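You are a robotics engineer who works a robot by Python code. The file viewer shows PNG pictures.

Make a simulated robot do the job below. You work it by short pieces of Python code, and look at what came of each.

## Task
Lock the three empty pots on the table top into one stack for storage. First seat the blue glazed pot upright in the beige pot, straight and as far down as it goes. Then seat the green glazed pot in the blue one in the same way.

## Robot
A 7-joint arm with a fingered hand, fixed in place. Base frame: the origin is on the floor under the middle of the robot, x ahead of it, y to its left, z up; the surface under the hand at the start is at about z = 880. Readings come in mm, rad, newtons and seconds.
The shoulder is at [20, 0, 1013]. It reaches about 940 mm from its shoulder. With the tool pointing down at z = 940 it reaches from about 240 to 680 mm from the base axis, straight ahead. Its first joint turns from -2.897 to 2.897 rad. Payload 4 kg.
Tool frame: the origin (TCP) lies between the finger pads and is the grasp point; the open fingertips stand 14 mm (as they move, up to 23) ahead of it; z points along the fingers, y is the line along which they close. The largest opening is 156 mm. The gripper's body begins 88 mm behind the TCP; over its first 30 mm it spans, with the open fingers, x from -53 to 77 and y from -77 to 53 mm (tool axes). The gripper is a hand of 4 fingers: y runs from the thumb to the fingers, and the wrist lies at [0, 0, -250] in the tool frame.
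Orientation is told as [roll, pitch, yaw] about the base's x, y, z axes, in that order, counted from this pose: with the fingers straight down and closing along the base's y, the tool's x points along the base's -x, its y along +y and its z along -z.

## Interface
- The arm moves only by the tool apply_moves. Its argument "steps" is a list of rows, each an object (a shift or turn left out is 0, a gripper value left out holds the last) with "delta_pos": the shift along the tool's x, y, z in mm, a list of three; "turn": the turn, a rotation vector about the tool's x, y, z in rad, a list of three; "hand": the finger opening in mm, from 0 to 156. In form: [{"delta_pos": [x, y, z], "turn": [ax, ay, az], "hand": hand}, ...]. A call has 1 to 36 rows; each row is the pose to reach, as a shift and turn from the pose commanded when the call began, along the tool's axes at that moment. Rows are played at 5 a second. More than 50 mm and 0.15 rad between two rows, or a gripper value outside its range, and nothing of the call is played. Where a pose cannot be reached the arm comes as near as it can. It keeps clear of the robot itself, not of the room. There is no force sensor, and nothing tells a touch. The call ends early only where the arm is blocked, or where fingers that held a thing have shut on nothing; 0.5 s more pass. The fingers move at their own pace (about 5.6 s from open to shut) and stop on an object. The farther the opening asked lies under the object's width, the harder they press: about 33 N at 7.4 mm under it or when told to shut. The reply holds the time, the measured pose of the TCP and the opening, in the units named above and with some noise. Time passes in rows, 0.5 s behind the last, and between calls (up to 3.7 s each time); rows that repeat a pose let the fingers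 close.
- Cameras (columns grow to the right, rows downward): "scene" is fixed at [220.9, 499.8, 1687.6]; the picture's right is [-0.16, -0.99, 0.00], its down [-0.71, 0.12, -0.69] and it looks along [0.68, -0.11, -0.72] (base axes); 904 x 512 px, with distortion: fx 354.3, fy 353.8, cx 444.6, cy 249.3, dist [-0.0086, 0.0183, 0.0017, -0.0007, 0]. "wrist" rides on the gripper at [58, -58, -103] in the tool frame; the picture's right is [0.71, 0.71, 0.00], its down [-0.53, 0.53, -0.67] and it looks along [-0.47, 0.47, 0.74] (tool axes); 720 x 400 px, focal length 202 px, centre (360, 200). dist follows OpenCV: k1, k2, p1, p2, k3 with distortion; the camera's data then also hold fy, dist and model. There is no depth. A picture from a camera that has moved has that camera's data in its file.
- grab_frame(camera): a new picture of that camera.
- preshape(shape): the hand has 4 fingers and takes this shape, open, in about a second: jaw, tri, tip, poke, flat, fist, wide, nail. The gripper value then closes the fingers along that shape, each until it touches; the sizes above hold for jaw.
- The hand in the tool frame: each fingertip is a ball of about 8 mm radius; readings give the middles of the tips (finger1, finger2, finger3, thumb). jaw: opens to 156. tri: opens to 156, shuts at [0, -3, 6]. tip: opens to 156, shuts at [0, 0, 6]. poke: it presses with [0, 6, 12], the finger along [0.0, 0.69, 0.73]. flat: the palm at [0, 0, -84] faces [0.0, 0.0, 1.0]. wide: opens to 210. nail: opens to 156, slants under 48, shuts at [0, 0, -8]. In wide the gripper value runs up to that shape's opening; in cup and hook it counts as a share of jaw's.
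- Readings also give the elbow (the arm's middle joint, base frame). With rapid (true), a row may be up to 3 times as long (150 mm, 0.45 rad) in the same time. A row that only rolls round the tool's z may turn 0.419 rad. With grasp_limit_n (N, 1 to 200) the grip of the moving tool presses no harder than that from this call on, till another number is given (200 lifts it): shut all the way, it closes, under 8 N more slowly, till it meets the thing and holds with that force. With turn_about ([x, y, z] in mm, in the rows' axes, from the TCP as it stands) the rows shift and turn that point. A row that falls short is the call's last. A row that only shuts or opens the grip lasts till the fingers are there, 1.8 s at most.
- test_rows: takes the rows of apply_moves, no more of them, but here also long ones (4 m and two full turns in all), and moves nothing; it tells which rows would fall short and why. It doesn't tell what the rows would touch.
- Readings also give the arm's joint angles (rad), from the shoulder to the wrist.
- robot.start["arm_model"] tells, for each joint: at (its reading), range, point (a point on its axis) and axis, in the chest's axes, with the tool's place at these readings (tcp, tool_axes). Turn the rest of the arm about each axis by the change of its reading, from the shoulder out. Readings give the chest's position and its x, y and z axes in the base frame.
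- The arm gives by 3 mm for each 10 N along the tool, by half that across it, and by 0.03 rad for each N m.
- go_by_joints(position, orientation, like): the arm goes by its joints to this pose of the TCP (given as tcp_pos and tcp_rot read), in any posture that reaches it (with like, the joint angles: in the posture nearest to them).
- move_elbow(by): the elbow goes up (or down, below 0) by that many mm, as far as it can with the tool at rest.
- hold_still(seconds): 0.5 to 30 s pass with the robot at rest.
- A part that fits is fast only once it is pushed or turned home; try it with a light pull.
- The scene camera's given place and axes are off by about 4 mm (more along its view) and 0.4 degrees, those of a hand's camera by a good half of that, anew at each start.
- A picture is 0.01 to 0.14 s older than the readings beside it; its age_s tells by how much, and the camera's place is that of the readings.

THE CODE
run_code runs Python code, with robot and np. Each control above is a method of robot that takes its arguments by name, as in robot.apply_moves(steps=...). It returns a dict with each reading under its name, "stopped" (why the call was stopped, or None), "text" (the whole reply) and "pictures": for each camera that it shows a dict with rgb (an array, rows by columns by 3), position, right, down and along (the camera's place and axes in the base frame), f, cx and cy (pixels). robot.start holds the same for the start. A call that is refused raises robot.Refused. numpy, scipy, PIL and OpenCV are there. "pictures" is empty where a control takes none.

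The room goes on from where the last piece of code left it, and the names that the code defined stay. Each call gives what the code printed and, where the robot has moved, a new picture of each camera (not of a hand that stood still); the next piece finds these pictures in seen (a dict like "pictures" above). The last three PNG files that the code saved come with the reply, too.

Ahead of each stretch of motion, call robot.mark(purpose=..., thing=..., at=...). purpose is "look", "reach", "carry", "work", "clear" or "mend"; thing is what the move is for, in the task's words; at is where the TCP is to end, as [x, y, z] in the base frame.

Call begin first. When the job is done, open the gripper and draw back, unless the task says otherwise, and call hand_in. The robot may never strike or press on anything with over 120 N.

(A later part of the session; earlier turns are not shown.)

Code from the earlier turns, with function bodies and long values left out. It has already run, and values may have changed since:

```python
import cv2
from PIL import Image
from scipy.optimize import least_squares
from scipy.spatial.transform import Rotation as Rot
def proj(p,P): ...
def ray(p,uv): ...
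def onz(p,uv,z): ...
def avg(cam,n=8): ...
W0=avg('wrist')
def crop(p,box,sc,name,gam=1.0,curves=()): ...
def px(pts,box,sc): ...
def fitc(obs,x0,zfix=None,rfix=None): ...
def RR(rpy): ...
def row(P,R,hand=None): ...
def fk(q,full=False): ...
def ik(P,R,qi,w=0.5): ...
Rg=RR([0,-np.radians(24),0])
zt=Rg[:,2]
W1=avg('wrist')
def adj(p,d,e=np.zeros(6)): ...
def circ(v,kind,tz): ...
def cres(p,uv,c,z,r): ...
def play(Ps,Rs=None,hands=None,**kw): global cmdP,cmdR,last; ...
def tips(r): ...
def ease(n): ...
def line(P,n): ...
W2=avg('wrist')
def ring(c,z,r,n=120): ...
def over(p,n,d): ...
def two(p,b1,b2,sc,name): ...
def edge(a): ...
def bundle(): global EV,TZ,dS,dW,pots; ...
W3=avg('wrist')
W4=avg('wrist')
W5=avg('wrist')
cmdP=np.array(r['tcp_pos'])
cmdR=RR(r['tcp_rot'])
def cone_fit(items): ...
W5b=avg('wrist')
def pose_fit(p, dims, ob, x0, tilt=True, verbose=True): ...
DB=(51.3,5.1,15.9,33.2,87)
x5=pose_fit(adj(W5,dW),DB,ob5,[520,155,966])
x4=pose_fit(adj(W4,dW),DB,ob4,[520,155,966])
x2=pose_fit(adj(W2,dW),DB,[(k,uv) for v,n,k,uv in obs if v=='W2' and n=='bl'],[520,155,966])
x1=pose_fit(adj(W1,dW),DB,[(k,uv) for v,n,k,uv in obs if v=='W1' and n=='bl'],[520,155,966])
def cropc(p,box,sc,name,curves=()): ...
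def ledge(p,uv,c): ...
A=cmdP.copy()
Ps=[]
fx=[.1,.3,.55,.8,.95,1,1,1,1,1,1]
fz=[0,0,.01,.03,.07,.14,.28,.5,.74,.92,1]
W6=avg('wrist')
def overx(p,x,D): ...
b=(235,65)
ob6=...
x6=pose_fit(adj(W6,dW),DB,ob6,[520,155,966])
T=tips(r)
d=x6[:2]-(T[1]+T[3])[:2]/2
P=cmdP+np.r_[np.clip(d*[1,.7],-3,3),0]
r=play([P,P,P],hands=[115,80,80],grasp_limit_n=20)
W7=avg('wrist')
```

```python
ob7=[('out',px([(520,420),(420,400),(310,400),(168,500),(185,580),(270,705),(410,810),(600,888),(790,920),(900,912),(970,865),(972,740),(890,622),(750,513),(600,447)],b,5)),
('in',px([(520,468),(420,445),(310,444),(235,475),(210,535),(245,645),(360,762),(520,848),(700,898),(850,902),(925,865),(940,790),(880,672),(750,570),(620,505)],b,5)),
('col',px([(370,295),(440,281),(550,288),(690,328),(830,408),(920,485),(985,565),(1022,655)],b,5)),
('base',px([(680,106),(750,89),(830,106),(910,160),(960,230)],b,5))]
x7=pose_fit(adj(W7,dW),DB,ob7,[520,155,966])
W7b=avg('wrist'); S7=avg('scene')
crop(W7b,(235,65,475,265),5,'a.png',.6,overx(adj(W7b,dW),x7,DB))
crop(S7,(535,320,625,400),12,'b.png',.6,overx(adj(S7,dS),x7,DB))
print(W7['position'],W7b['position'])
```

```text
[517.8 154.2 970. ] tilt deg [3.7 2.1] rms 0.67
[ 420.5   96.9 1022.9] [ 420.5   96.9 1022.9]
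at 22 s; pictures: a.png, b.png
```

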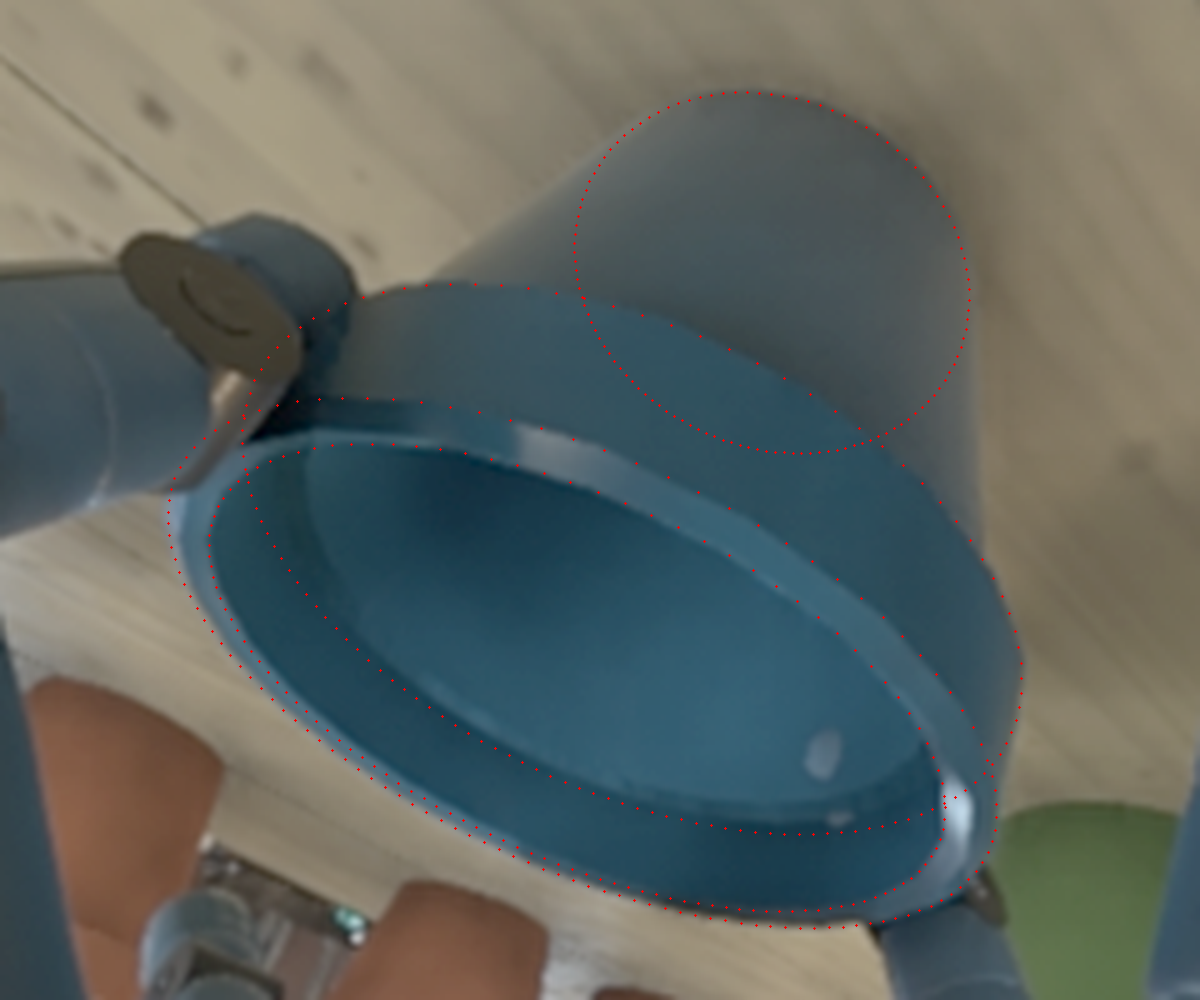

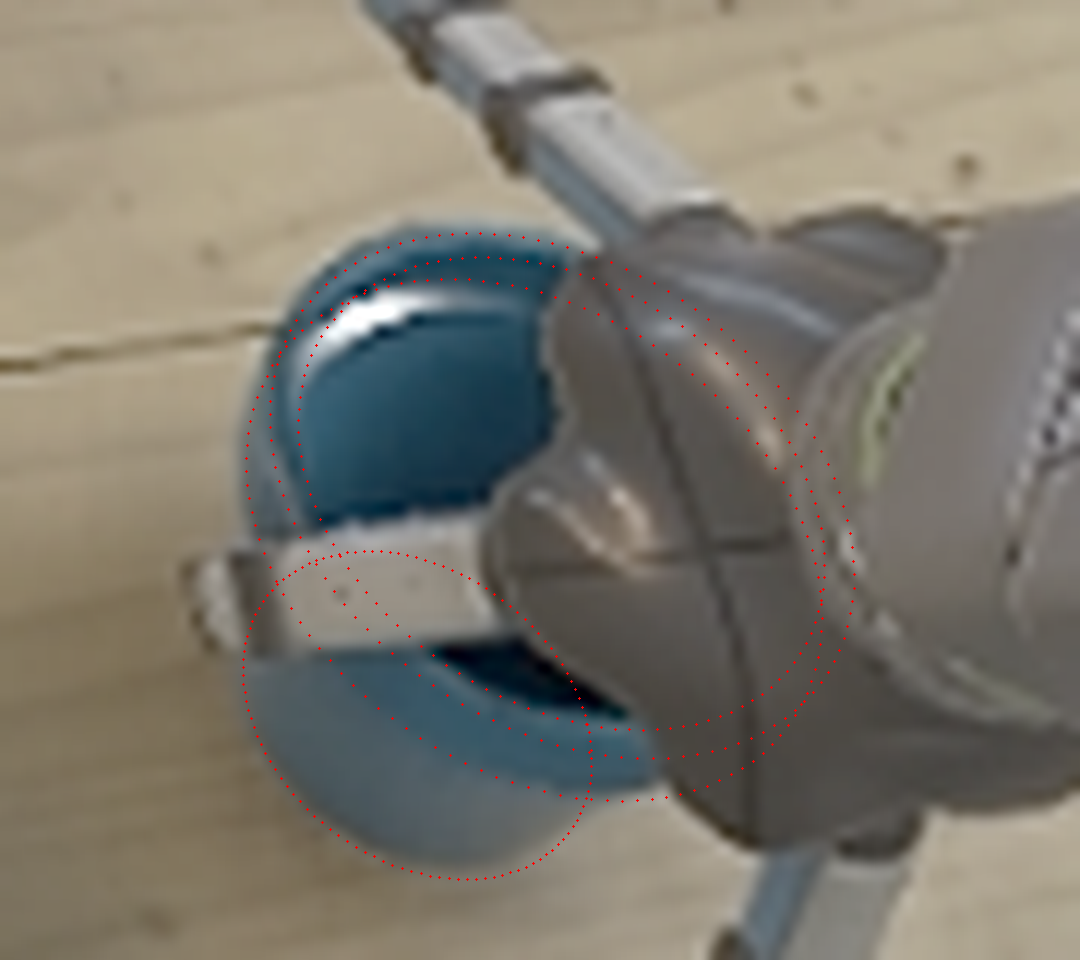

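```python
robot.mark(purpose='carry',thing='blue glazed pot',at=[713,8,1000])
r=play(line(cmdP+[0,0,22],5))
W8=avg('wrist')
x8=x7.copy(); x8[:3]+=W8['position']-W7['position']
crop(W8,(235,65,475,265),5,'a.png',.6,overx(adj(W8,dW),x8,DB))
```

```text
time_s: 23.4
tcp_pos: [515.6, 154.6, 976.7]
tcp_rot: [-0.002, -0.42, 0.005]
grip_width: 84.3
shape: tip
fingertips: [[91.2, 0.0, 5.0], [0.1, 51.2, 6.5], [-101.2, 0.3, -0.3], [0.4, -49.8, 5.6]]
joint angles: [0.744, 0.36, 1.302, 1.894, 2.417, -0.874, 2.443]
elbow: [136.4, -60.1, 1315.9]
joints allow a turn about the tool's z of: [0.698, -5.76]
chest position: [0.1, 1.1, 1013.1]
chest axes: [[1.0, 0.0, 0.0], [0.0, 1.0, 0.0], [0.0, 0.0, 1.0]]
cmd [514.8 153.4 976.5]
tips base [[434.4, 154.2, 934.9], [517.9, 205.8, 970.6], [607.9, 155.4, 1018.2], [517.7, 104.8, 971.5]]
at 23 s; pictures: scene, wrist, a.png
```

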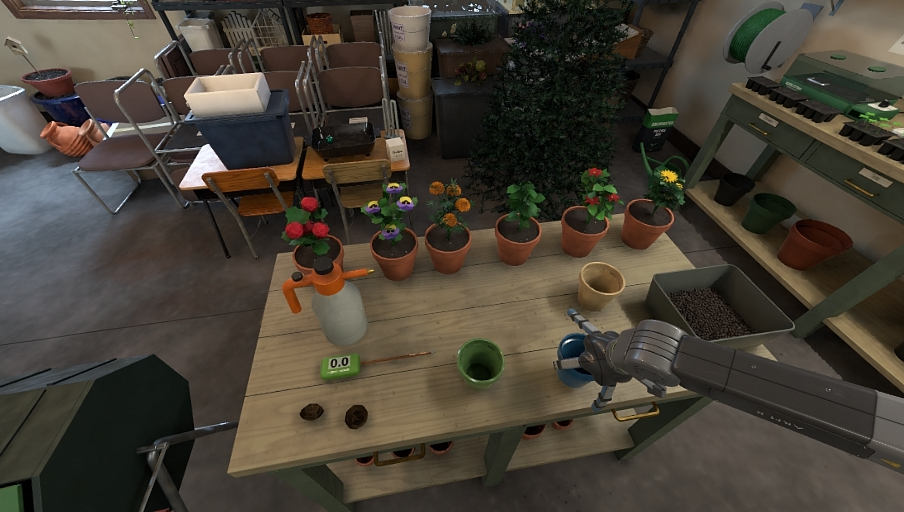

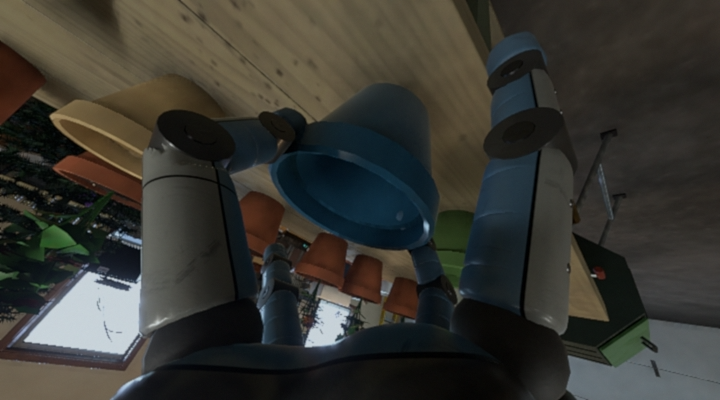

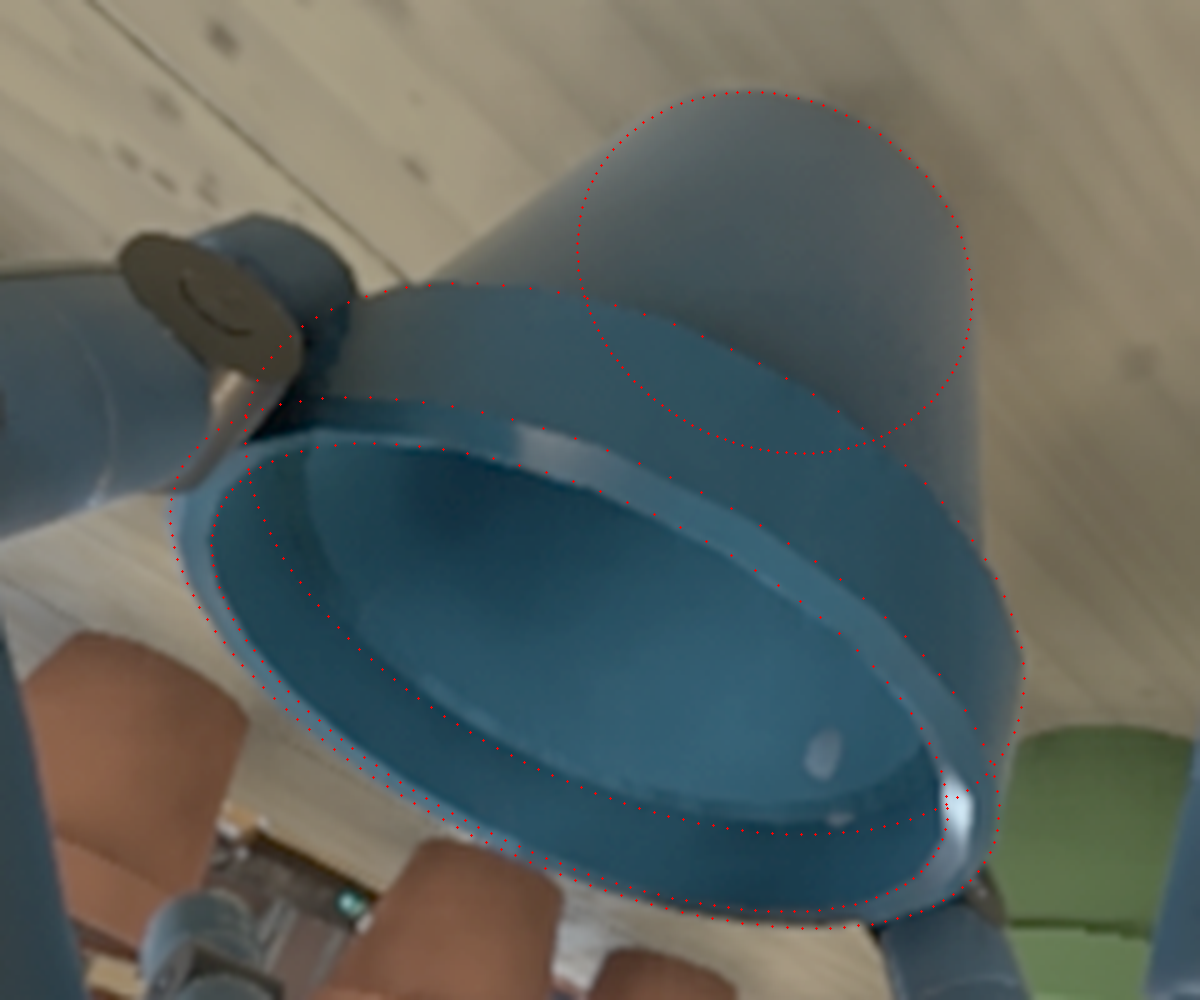

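```python
R7=RR([-0.002,-0.419,0.004]); P7=np.array([516.4,154.1,952.5])
top_t=R7.T@(x7[:3]-P7); ax_t=R7.T@Rot.from_rotvec([x7[3],x7[4],0]).apply([0,0,1])
Rc=Rot.from_rotvec([-x7[3],-x7[4],0]).as_matrix()@Rg
P=np.array([716,8.5,1078])-Rc@top_t; print(top_t,P)
def bez(C,n):
    C=np.array(C,float); t=np.linspace(0,1,400)[:,None]
    B=(1-t)**3*C[0]+3*(1-t)**2*t*C[1]+3*(1-t)*t*t*C[2]+t**3*C[3]
    L=np.r_[0,np.cumsum(np.linalg.norm(np.diff(B,axis=0),axis=1))]
    return [np.array([np.interp(s*L[-1],L,B[:,i]) for i in range(3)]) for s in ease(n)]
def slerp(Ra,Rb,n):
    v=Rot.from_matrix(Ra.T@Rb).as_rotvec(); return [Ra@Rot.from_rotvec(v*s).as_matrix() for s in ease(n)]
n=18
Ps=bez([cmdP,cmdP+[10,-7,75],P+[-100,72,12],P],n); Rs=slerp(cmdR,Rc,n)
for p in Ps: print(p.round(),round(np.linalg.norm(p[:2]-P[:2])))
t=robot.test_rows(steps=[row(a,b_) for a,b_ in zip(Ps,Rs)])['text']; print(t)
if t.startswith('every row'):
    robot.mark(purpose='carry',thing='blue glazed pot',at=[float(P[0]),float(P[1]),995])
    r=play(Ps,Rs)
    W9=avg('wrist'); S9=avg('scene')
    def held(r):
        R=RR(r['tcp_rot']); a=R@ax_t
        return np.r_[np.array(r['tcp_pos'])+R@top_t,-a[1],a[0]]
    print(held(r))
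    crop(W9,(255,25,475,255),5,'a.png',.6,overx(adj(W9,dW),held(r),DB)+over(W9,'be',dW))
    crop(S9,(560,220,660,320),10,'b.png',.7)
```

```text
[ -8.442   0.017 -15.432] [ 715.222    7.344 1060.465]
[515. 153. 979.] 248
[517. 152. 986.] 246
[520. 150. 997.] 242
[ 526.  145. 1009.] 234
[ 536.  138. 1022.] 222
[ 549.  129. 1034.] 206
[ 564.  117. 1044.] 186
[ 582.  104. 1051.] 165
[ 601.   91. 1057.] 142
[ 619.   77. 1060.] 118
[ 638.   63. 1063.] 95
[ 656.   51. 1064.] 74
[ 672.   39. 1064.] 54
[ 686.   28. 1063.] 36
[ 698.   20. 1062.] 21
[ 707.   13. 1061.] 10
[ 713.    9. 1061.] 3
[ 715.    7. 1060.] 0
every row is in reach
fingertips at the last pose, as now bent (base frame): [[637.0, 6.0, 1015.0], [719.0, 59.0, 1051.0], [807.0, 11.0, 1104.0], [719.0, -42.0, 1058.0]]
time_s: 27.5
tcp_pos: [715.1, 9.4, 1059.5]
tcp_rot: [-0.071, -0.454, 0.032]
grip_width: 84.3
shape: tip
fingertips: [[91.0, 0.0, 4.0], [0.1, 51.2, 6.5], [-101.2, 0.3, -0.3], [0.4, -49.8, 5.6]]
joint angles: [0.454, 0.824, 1.066, 0.969, 2.224, -1.258, 1.937]
elbow: [261.9, -81.0, 1221.8]
joints allow a turn about the tool's z of: [1.047, -4.887]
chest position: [0.2, 1.1, 1013.1]
chest axes: [[1.0, 0.0, -0.0001], [0.0, 1.0, 0.0], [0.0001, 0.0, 1.0]]
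cmd [ 715.2    7.3 1060.5]
tips base [[635.1, 6.6, 1016.0], [717.8, 60.1, 1050.4], [805.9, 12.6, 1104.1], [717.2, -40.6, 1057.5]]
[ 715.901   10.538 1077.035    0.003    0.001]
at 27 s; pictures: scene, wrist, a.png, b.png
```

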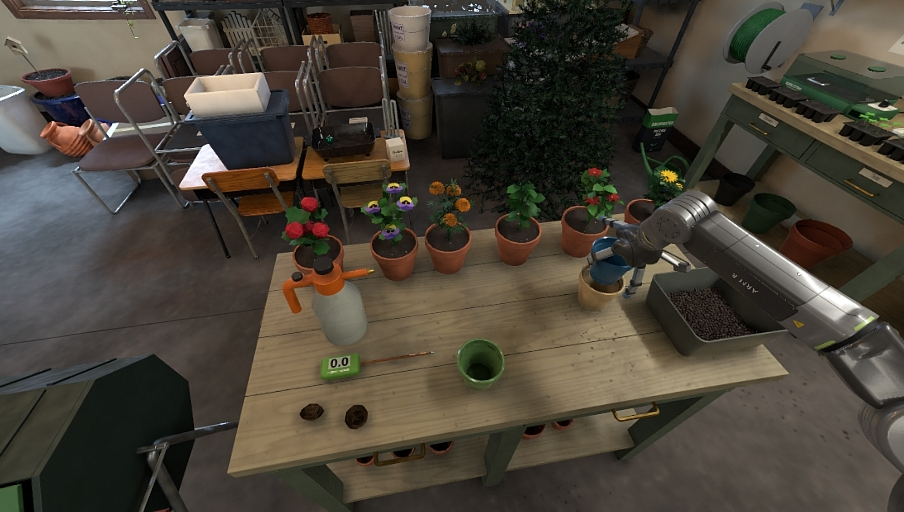

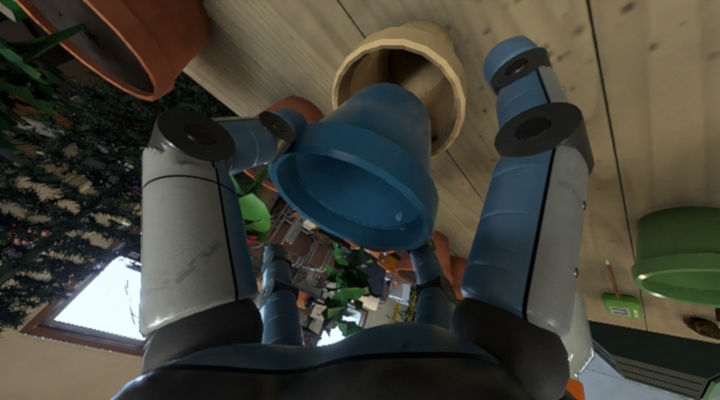

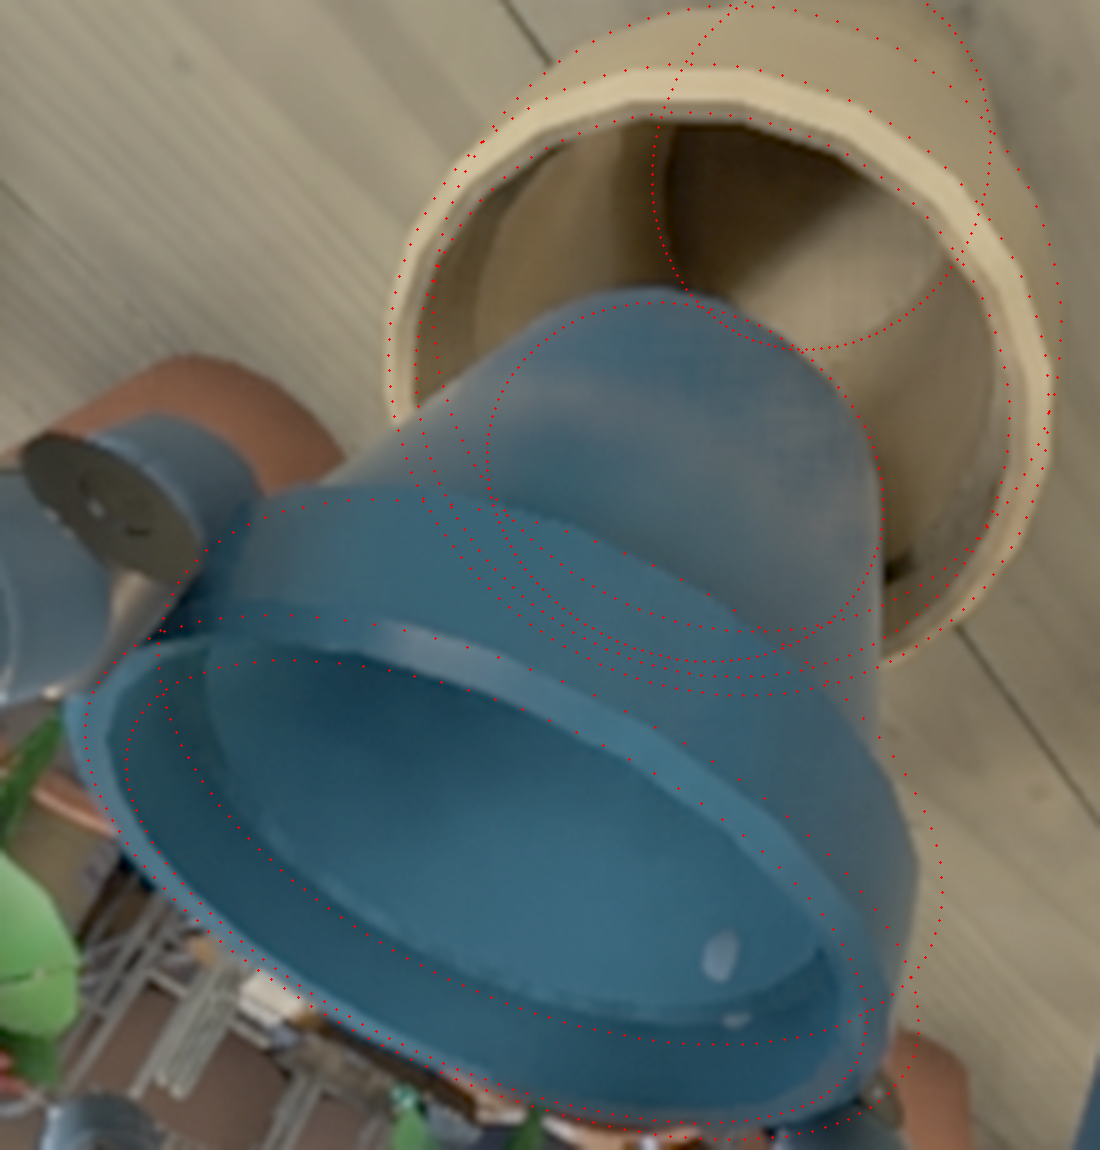

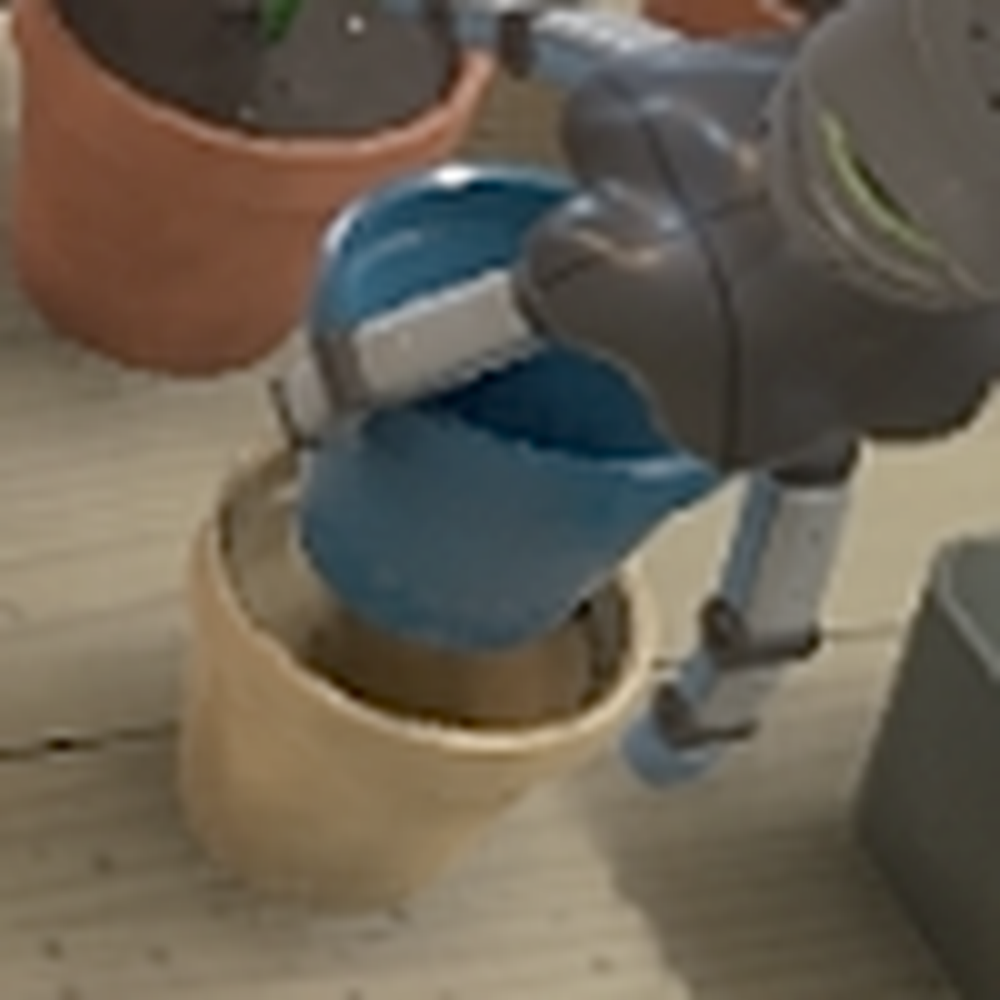

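```python
def camM(p): return np.c_[p['right'],p['down'],p['along']]
def carry(x,pa,pb):
    Rr=camM(pb)@np.linalg.inv(camM(pa)); a=Rr@Rot.from_rotvec([x[3],x[4],0]).apply([0,0,1])
    return np.r_[pb['position']+Rr@(x[:3]-pa['position']),-a[1],a[0]]
x9=carry(x7,W7,W9); print(x9)
DBE=(54.6,5.1,19.6,35.8,100.5)
b=(255,25)
ob9=[('out',px([(395,420),(388,330),(405,235),(455,160),(530,100),(630,69),(745,68),(860,103),(960,172),(1025,270),(1052,380),(1038,500),(985,595),(900,665)],b,5)),
('in',px([(418,400),(418,320),(440,240),(490,180),(560,138),(640,118),(740,120),(840,155),(920,215),(985,310),(1008,400),(995,510),(950,590),(890,638)],b,5)),
('col',px([(560,60),(630,23),(720,5),(1000,150),(1045,230)],b,5))]
xb=pose_fit(adj(W9,dW),DBE,ob9,[715,8,980],tilt=False)
print(seen['wrist']['position'],r['pictures']['wrist']['position'] if r['pictures'] else None,W9['position'])
def tcp_of(p):
    Mt=RR(robot.start['tcp_rot']).T@camM(W0); ct=RR(robot.start['tcp_rot']).T@(W0['position']-robot.start['tcp_pos'])
    R=camM(p)@np.linalg.inv(Mt); return p['position']-R@ct
for w in(W1,W2,W3,W4,W5,W6,W7,W8,W9): print(tcp_of(w).round(1))
```

```text
[ 717.176    8.336 1076.355    0.003    0.002]
[714.    8.4 982. ] tilt deg [0. 0.] rms 0.66
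[ 617.9  -45.5 1129.2] None [ 617.9  -45.5 1129.2]
[ 496.6  149.7 1036.8]
[525.9 150.8 971.1]
[523.2 152.  967.2]
[523.2 151.9 967. ]
[521.6 151.  995.9]
[516.9 157.4 955.1]
[515.4 155.6 953.2]
[515.3 155.  977.6]
[ 715.3    8.8 1059.4]
at 27 s; pictures: none, as the robot has not moved
```

```python
P=cmdP+[-2.5,0.4,-61]
A=cmdP.copy(); e=ease(10)
Ps=[A+(P-A)*[min(1,2.5*s),min(1,2.5*s),s] for s in e]
robot.mark(purpose='carry',thing='blue glazed pot',at=P.round().tolist())
r=play(Ps)
W10=avg('wrist'); S10=avg('scene'); x10=carry(x7,W7,W10); print(x10)
crop(W10,(235,45,475,265),5,'a.png',.6,overx(adj(W10,dW),x10,DB)+overx(adj(W10,dW),xb,DBE))
crop(S10,(560,230,660,330),10,'b.png',.7)
```

```text
time_s: 29.8
tcp_pos: [713.7, 10.1, 999.2]
tcp_rot: [-0.069, -0.454, 0.028]
grip_width: 84.3
shape: tip
fingertips: [[91.0, 0.0, 4.0], [1.1, 51.0, 6.6], [-101.2, 0.3, -0.3], [0.4, -49.8, 5.6]]
joint angles: [0.508, 0.836, 1.038, 1.141, 2.197, -1.115, 2.018]
elbow: [259.1, -96.3, 1217.5]
joints allow a turn about the tool's z of: [1.047, -5.061]
chest position: [0.2, 1.1, 1013.1]
chest axes: [[1.0, 0.0, -0.0001], [0.0, 1.0, 0.0], [0.0001, 0.0, 1.0]]
cmd [712.7   7.7 999.5]
tips base [[633.7, 7.6, 955.7], [715.7, 60.6, 989.6], [804.5, 13.0, 1043.8], [715.7, -39.9, 997.1]]
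[ 716.317    8.675 1017.447    0.003    0.001]
at 30 s; pictures: scene, wrist, a.png, b.png
```

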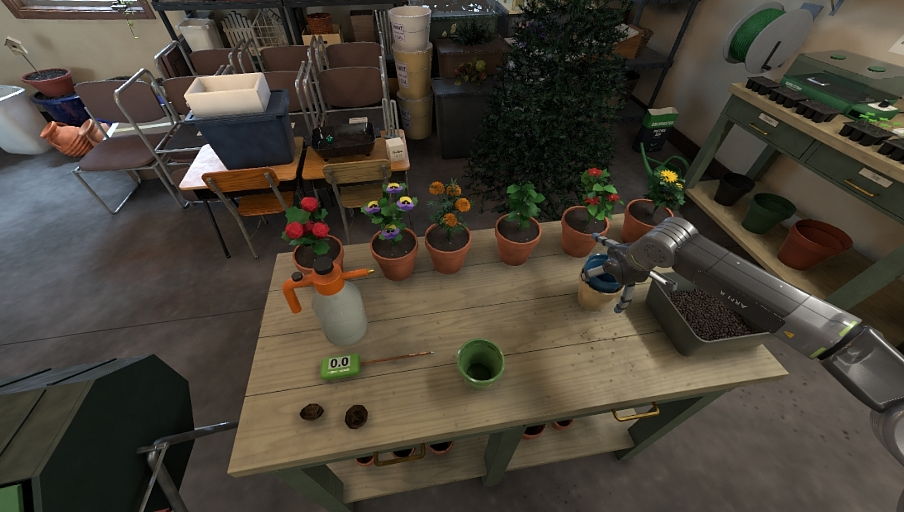

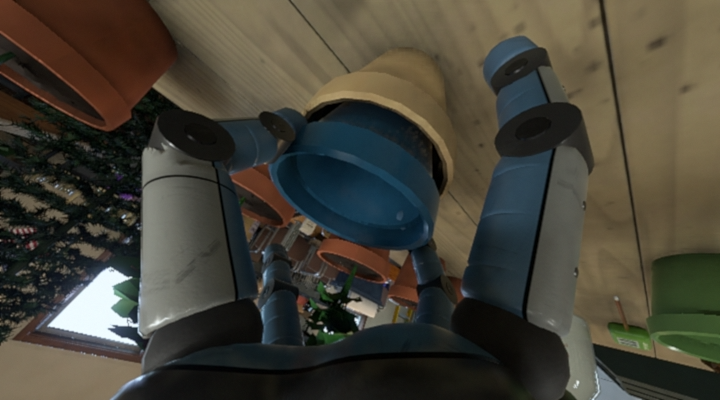

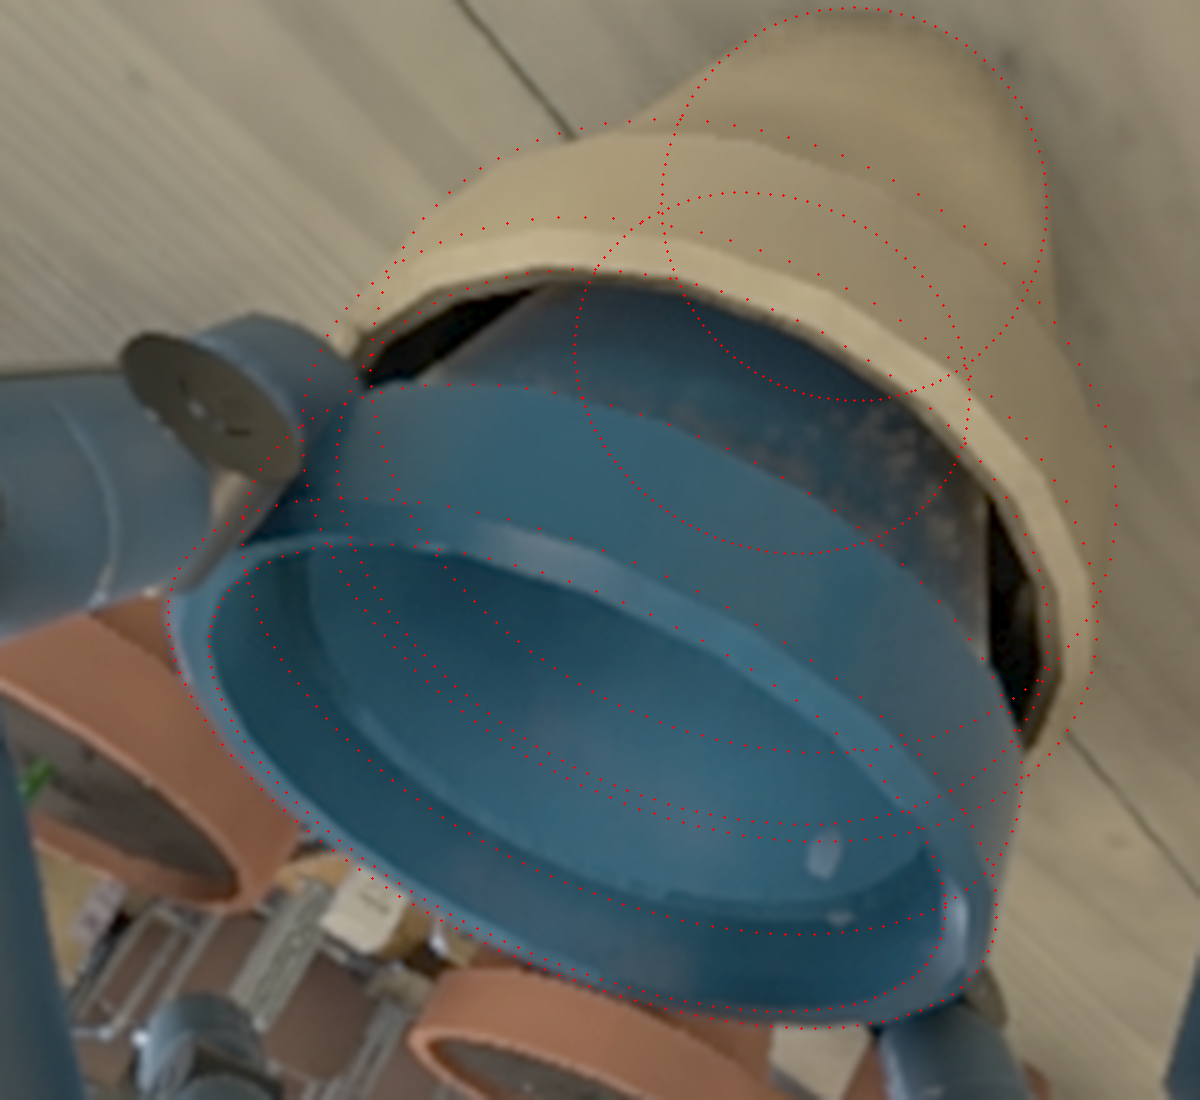

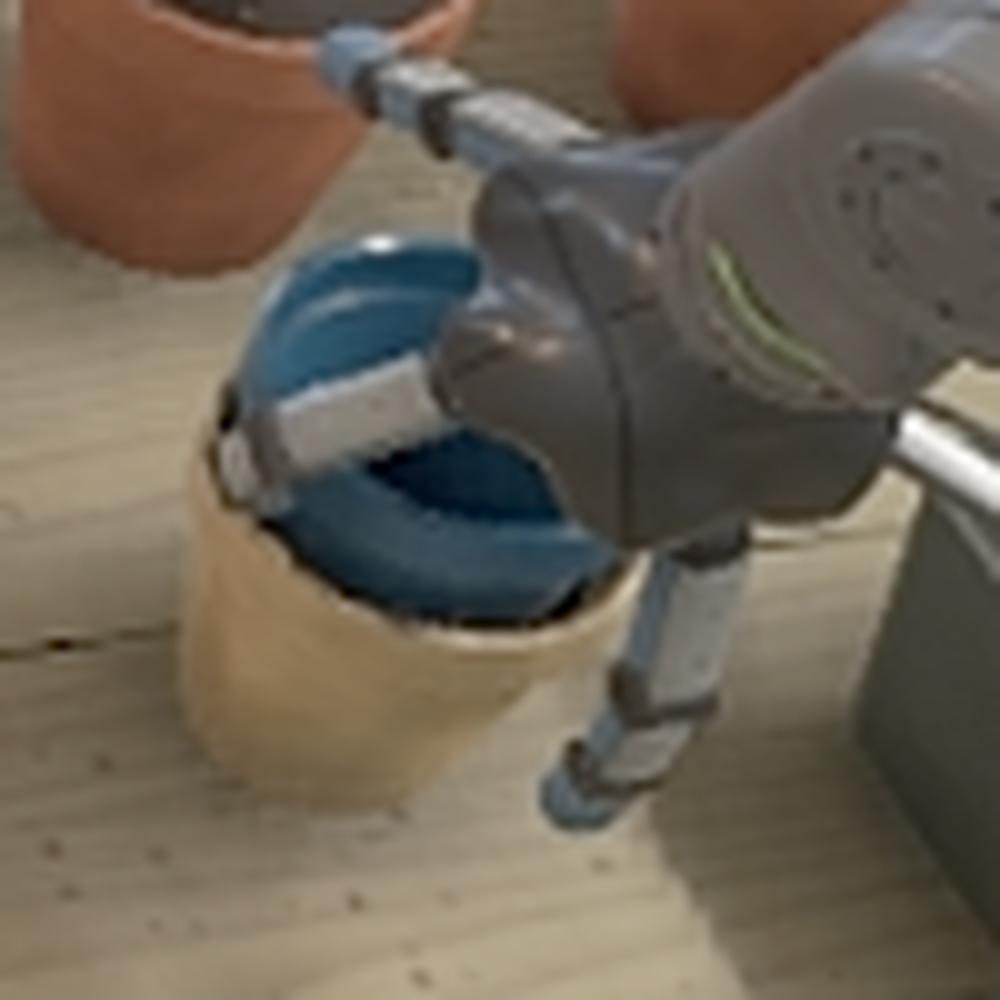

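```python
robot.mark(purpose='carry',thing='blue glazed pot',at=cmdP.round().tolist())
hs=[85,88.5,92,95.5,99,104]
r=play([cmdP]*len(hs),hands=hs)
W11=avg('wrist'); S11=avg('scene')
crop(W11,(265,35,475,245),5,'a.png',.6)
crop(S11,(560,230,660,330),10,'b.png',.7)
```

```text
time_s: 31.9
tcp_pos: [713.7, 10.1, 999.2]
tcp_rot: [-0.07, -0.455, 0.029]
grip_width: 105.3
shape: tip
fingertips: [[114.1, 0.4, -10.8], [0.3, 60.5, 5.7], [-112.7, 0.2, -10.3], [0.1, -59.6, 6.5]]
joint angles: [0.508, 0.836, 1.038, 1.141, 2.197, -1.115, 2.018]
elbow: [260.9, -98.0, 1217.5]
joints allow a turn about the tool's z of: [1.047, -5.061]
chest position: [0.1, 1.1, 1013.1]
chest axes: [[1.0, 0.0, 0.0], [0.0, 1.0, 0.0], [0.0, 0.0, 1.0]]
cmd [712.7   7.7 999.5]
tips base [[606.5, 8.1, 958.7], [716.0, 70.1, 990.2], [810.4, 13.8, 1057.9], [716.4, -49.8, 997.1]]
at 32 s; pictures: scene, wrist, a.png, b.png
```

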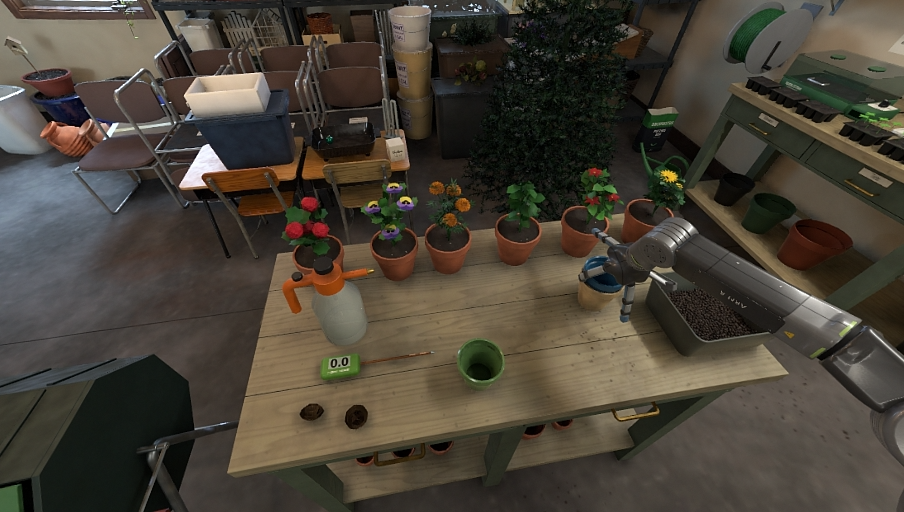

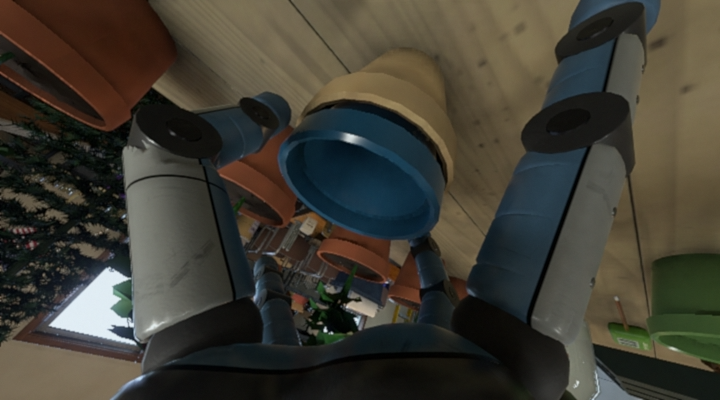

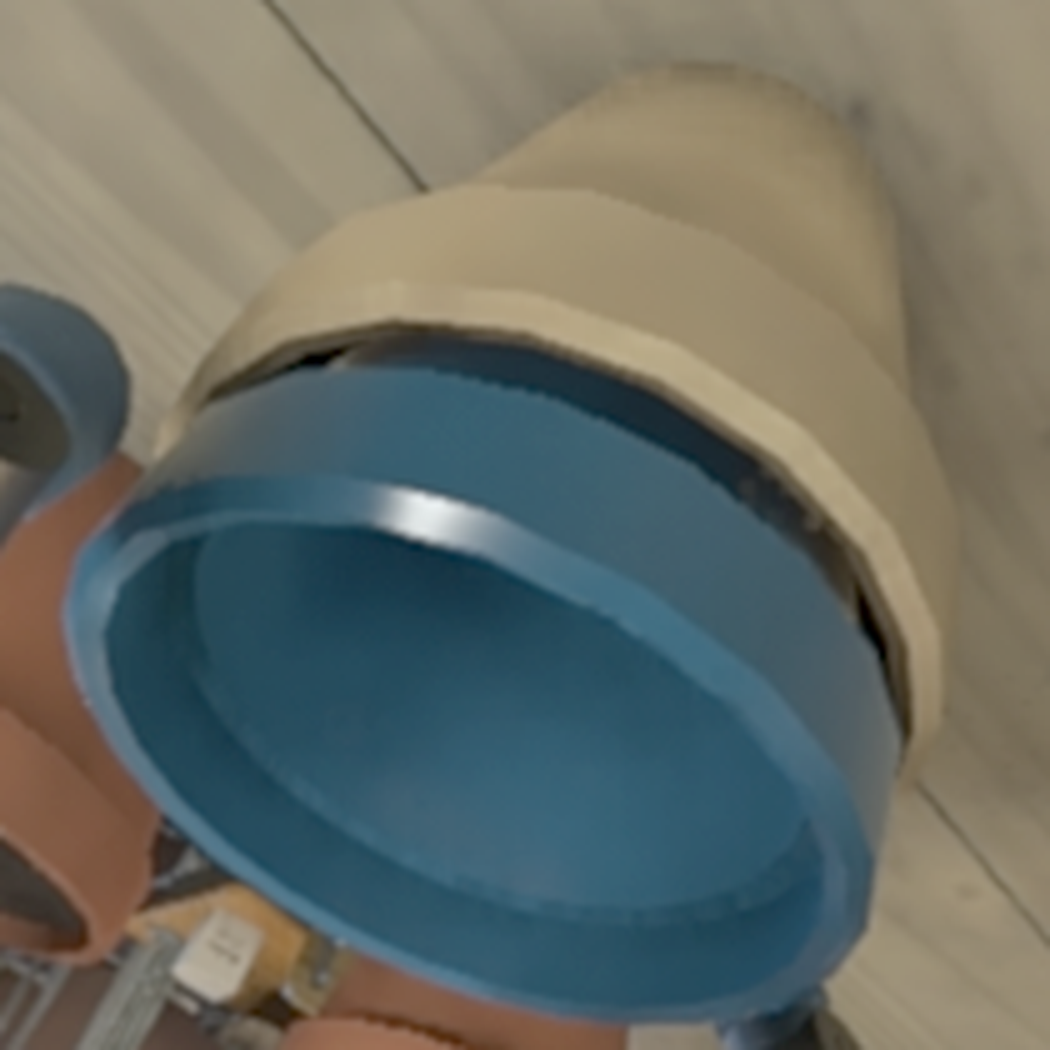

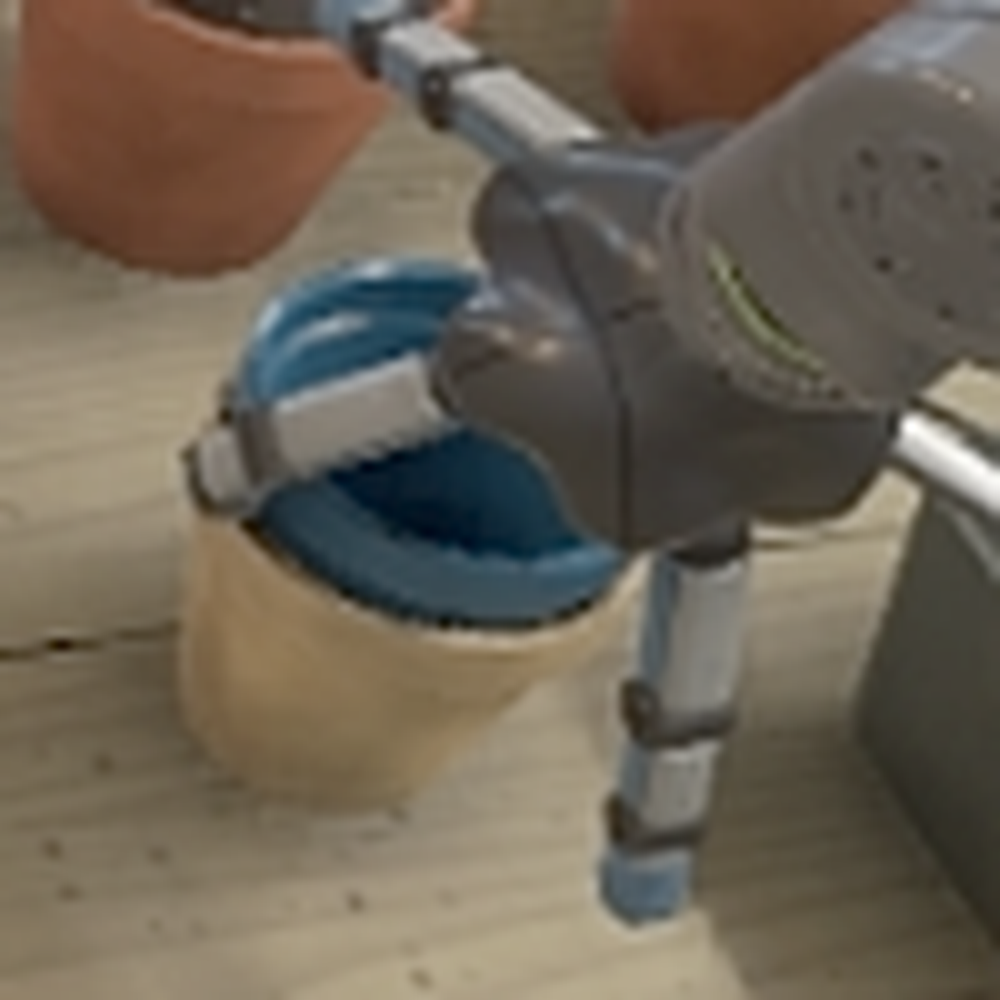

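```python
b=(265,35)
ob11=[('out',px([(440,492),(320,475),(200,480),(120,510),(78,555),(63,615),(88,710),(170,825),(290,920),(450,993),(630,1022),(760,1012),(860,935),(872,870),(835,780),(760,682),(650,592),(540,535)],b,5)),
('in',px([(430,543),(320,524),(210,532),(140,570),(105,635),(130,735),(220,845),(340,925),(480,982),(630,1005),(750,988),(812,930),(820,850),(770,760),(670,668),(550,592)],b,5)),
('col',px([(215,403),(310,368),(430,369),(560,402),(690,467),(790,543),(860,630),(900,740)],b,5))]
obb=[('out',px([(190,390),(250,330),(380,283),(510,289),(660,340),(790,430),(880,530),(938,640),(938,725)],b,5)),
('col',px([(260,290),(350,220),(470,186),(590,192),(720,238),(830,315),(910,405),(957,530)],b,5)),
('base',px([(620,82),(700,63),(780,80),(850,135),(890,205)],b,5))]
x11=pose_fit(adj(W11,dW),DB,ob11,[715,8,1005])
xb=pose_fit(adj(W11,dW),DBE,obb,[715,8,980])
xb=pose_fit(adj(W11,dW),DBE,obb,[715,8,980],tilt=False)
print(tcp_of(W11))
crop(W11,(265,35,475,245),5,'a.png',.6,overx(adj(W11,dW),x11,DB)[:3]+overx(adj(W11,dW),xb,DBE))
```

```text
[ 714.6    8.6 1009.1] tilt deg [ 0.5 -0. ] rms 0.69
[715.2   9.6 982.1] tilt deg [0.1 0.6] rms 0.58
[714.8   9.4 983.1] tilt deg [-0.  0.] rms 0.74
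[ 714.519    9.037 1000.356]
at 32 s; pictures: a.png
```

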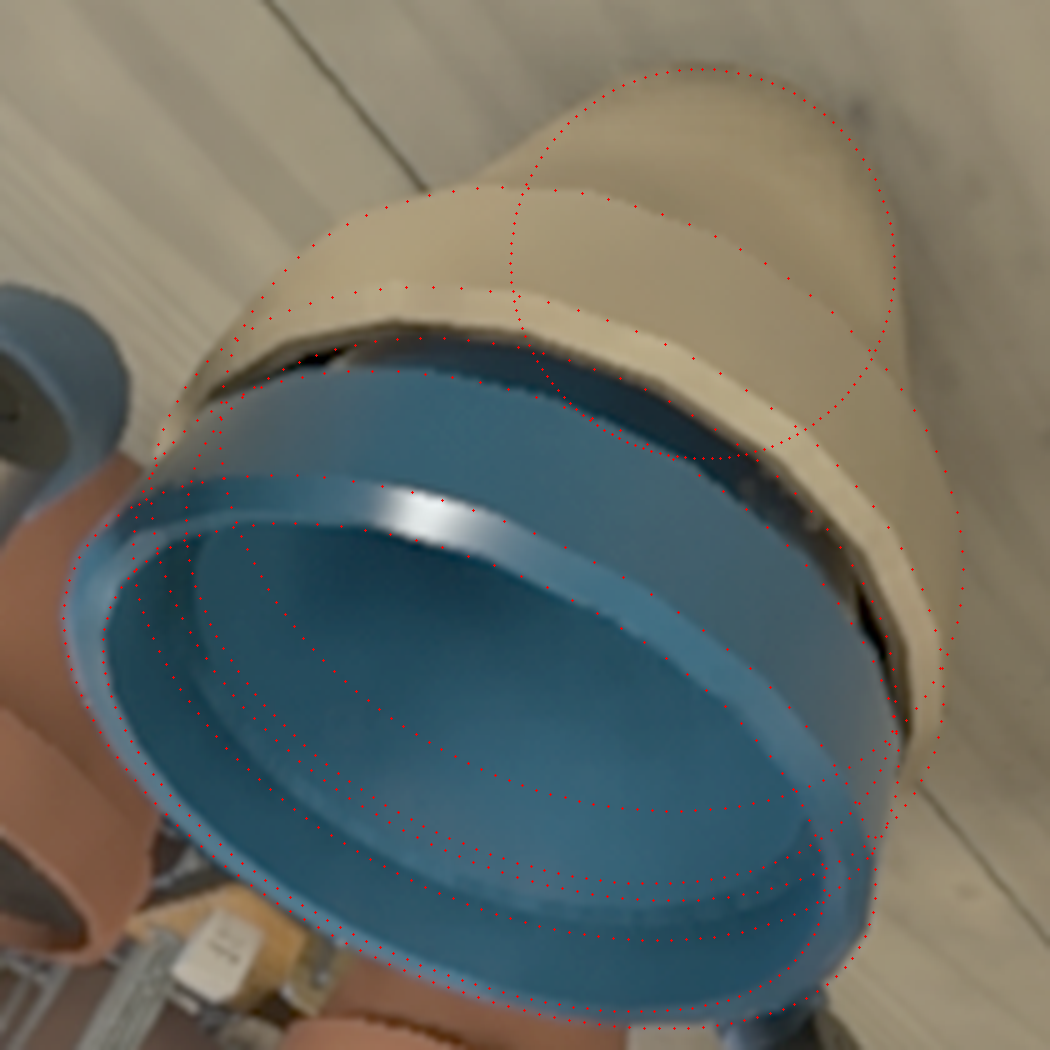

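```python
def inpot(x,P): return (np.atleast_2d(P)-x[:3])@Rot.from_rotvec([x[3],x[4],0]).as_matrix()
def hit(p,x,uv,f):
    d=ray(p,uv)[0]; t=np.linspace(140,220,1601); Q=inpot(x,p['position']+t[:,None]*d)
    i=np.argmin(abs(np.hypot(Q[:,0],Q[:,1])-f(Q[:,2]))); return Q[i].round(1)
p=adj(W7,dW)
print(hit(p,x7,(399.4,216),lambda z:41.6+0.195*(z+15)),hit(p,x7,(402.6,228.6),lambda z:46.2+0*z))
print(hit(adj(W4,dW),x4,(402.5,216.25),lambda z:46.2+0*z))
def tipsc(p,ft):
    Mt=RR(robot.start['tcp_rot']).T@camM(W0); R=camM(p)@np.linalg.inv(Mt)
    return p['position']+(np.array(ft)-[58,-58,-103])@R.T
print(inpot(x7,tipsc(W7,[[0.1, 51.2, 6.5],[0.4, -49.8, 5.6]])))
print(inpot(x4,tipsc(W4,[[0.2, 53.8, 5.9],[0.8, -51.7, 6.0]])))
print(inpot(x11,tipsc(W11,r['fingertips'])))
crop(W7,(245,95,335,175),12,'a.png',.45)
crop(W11,(385,190,465,270),12,'b.png',.45)
```

```text
[ -3.9  40.1 -21.9] [ -4.8  46.  -14.5]
[-3.1 46.1 -4. ]
[[  1.096  50.302 -26.86 ]
 [  0.447 -50.428 -19.426]]
[[  0.947  55.484  -6.09 ]
 [  0.633 -50.018  -6.569]]
[[-107.026   -2.668  -50.054]
 [   2.487   59.56   -18.917]
 [  96.608    3.806   49.617]
 [   2.722  -60.281  -10.887]]
at 32 s; pictures: a.png, b.png
```

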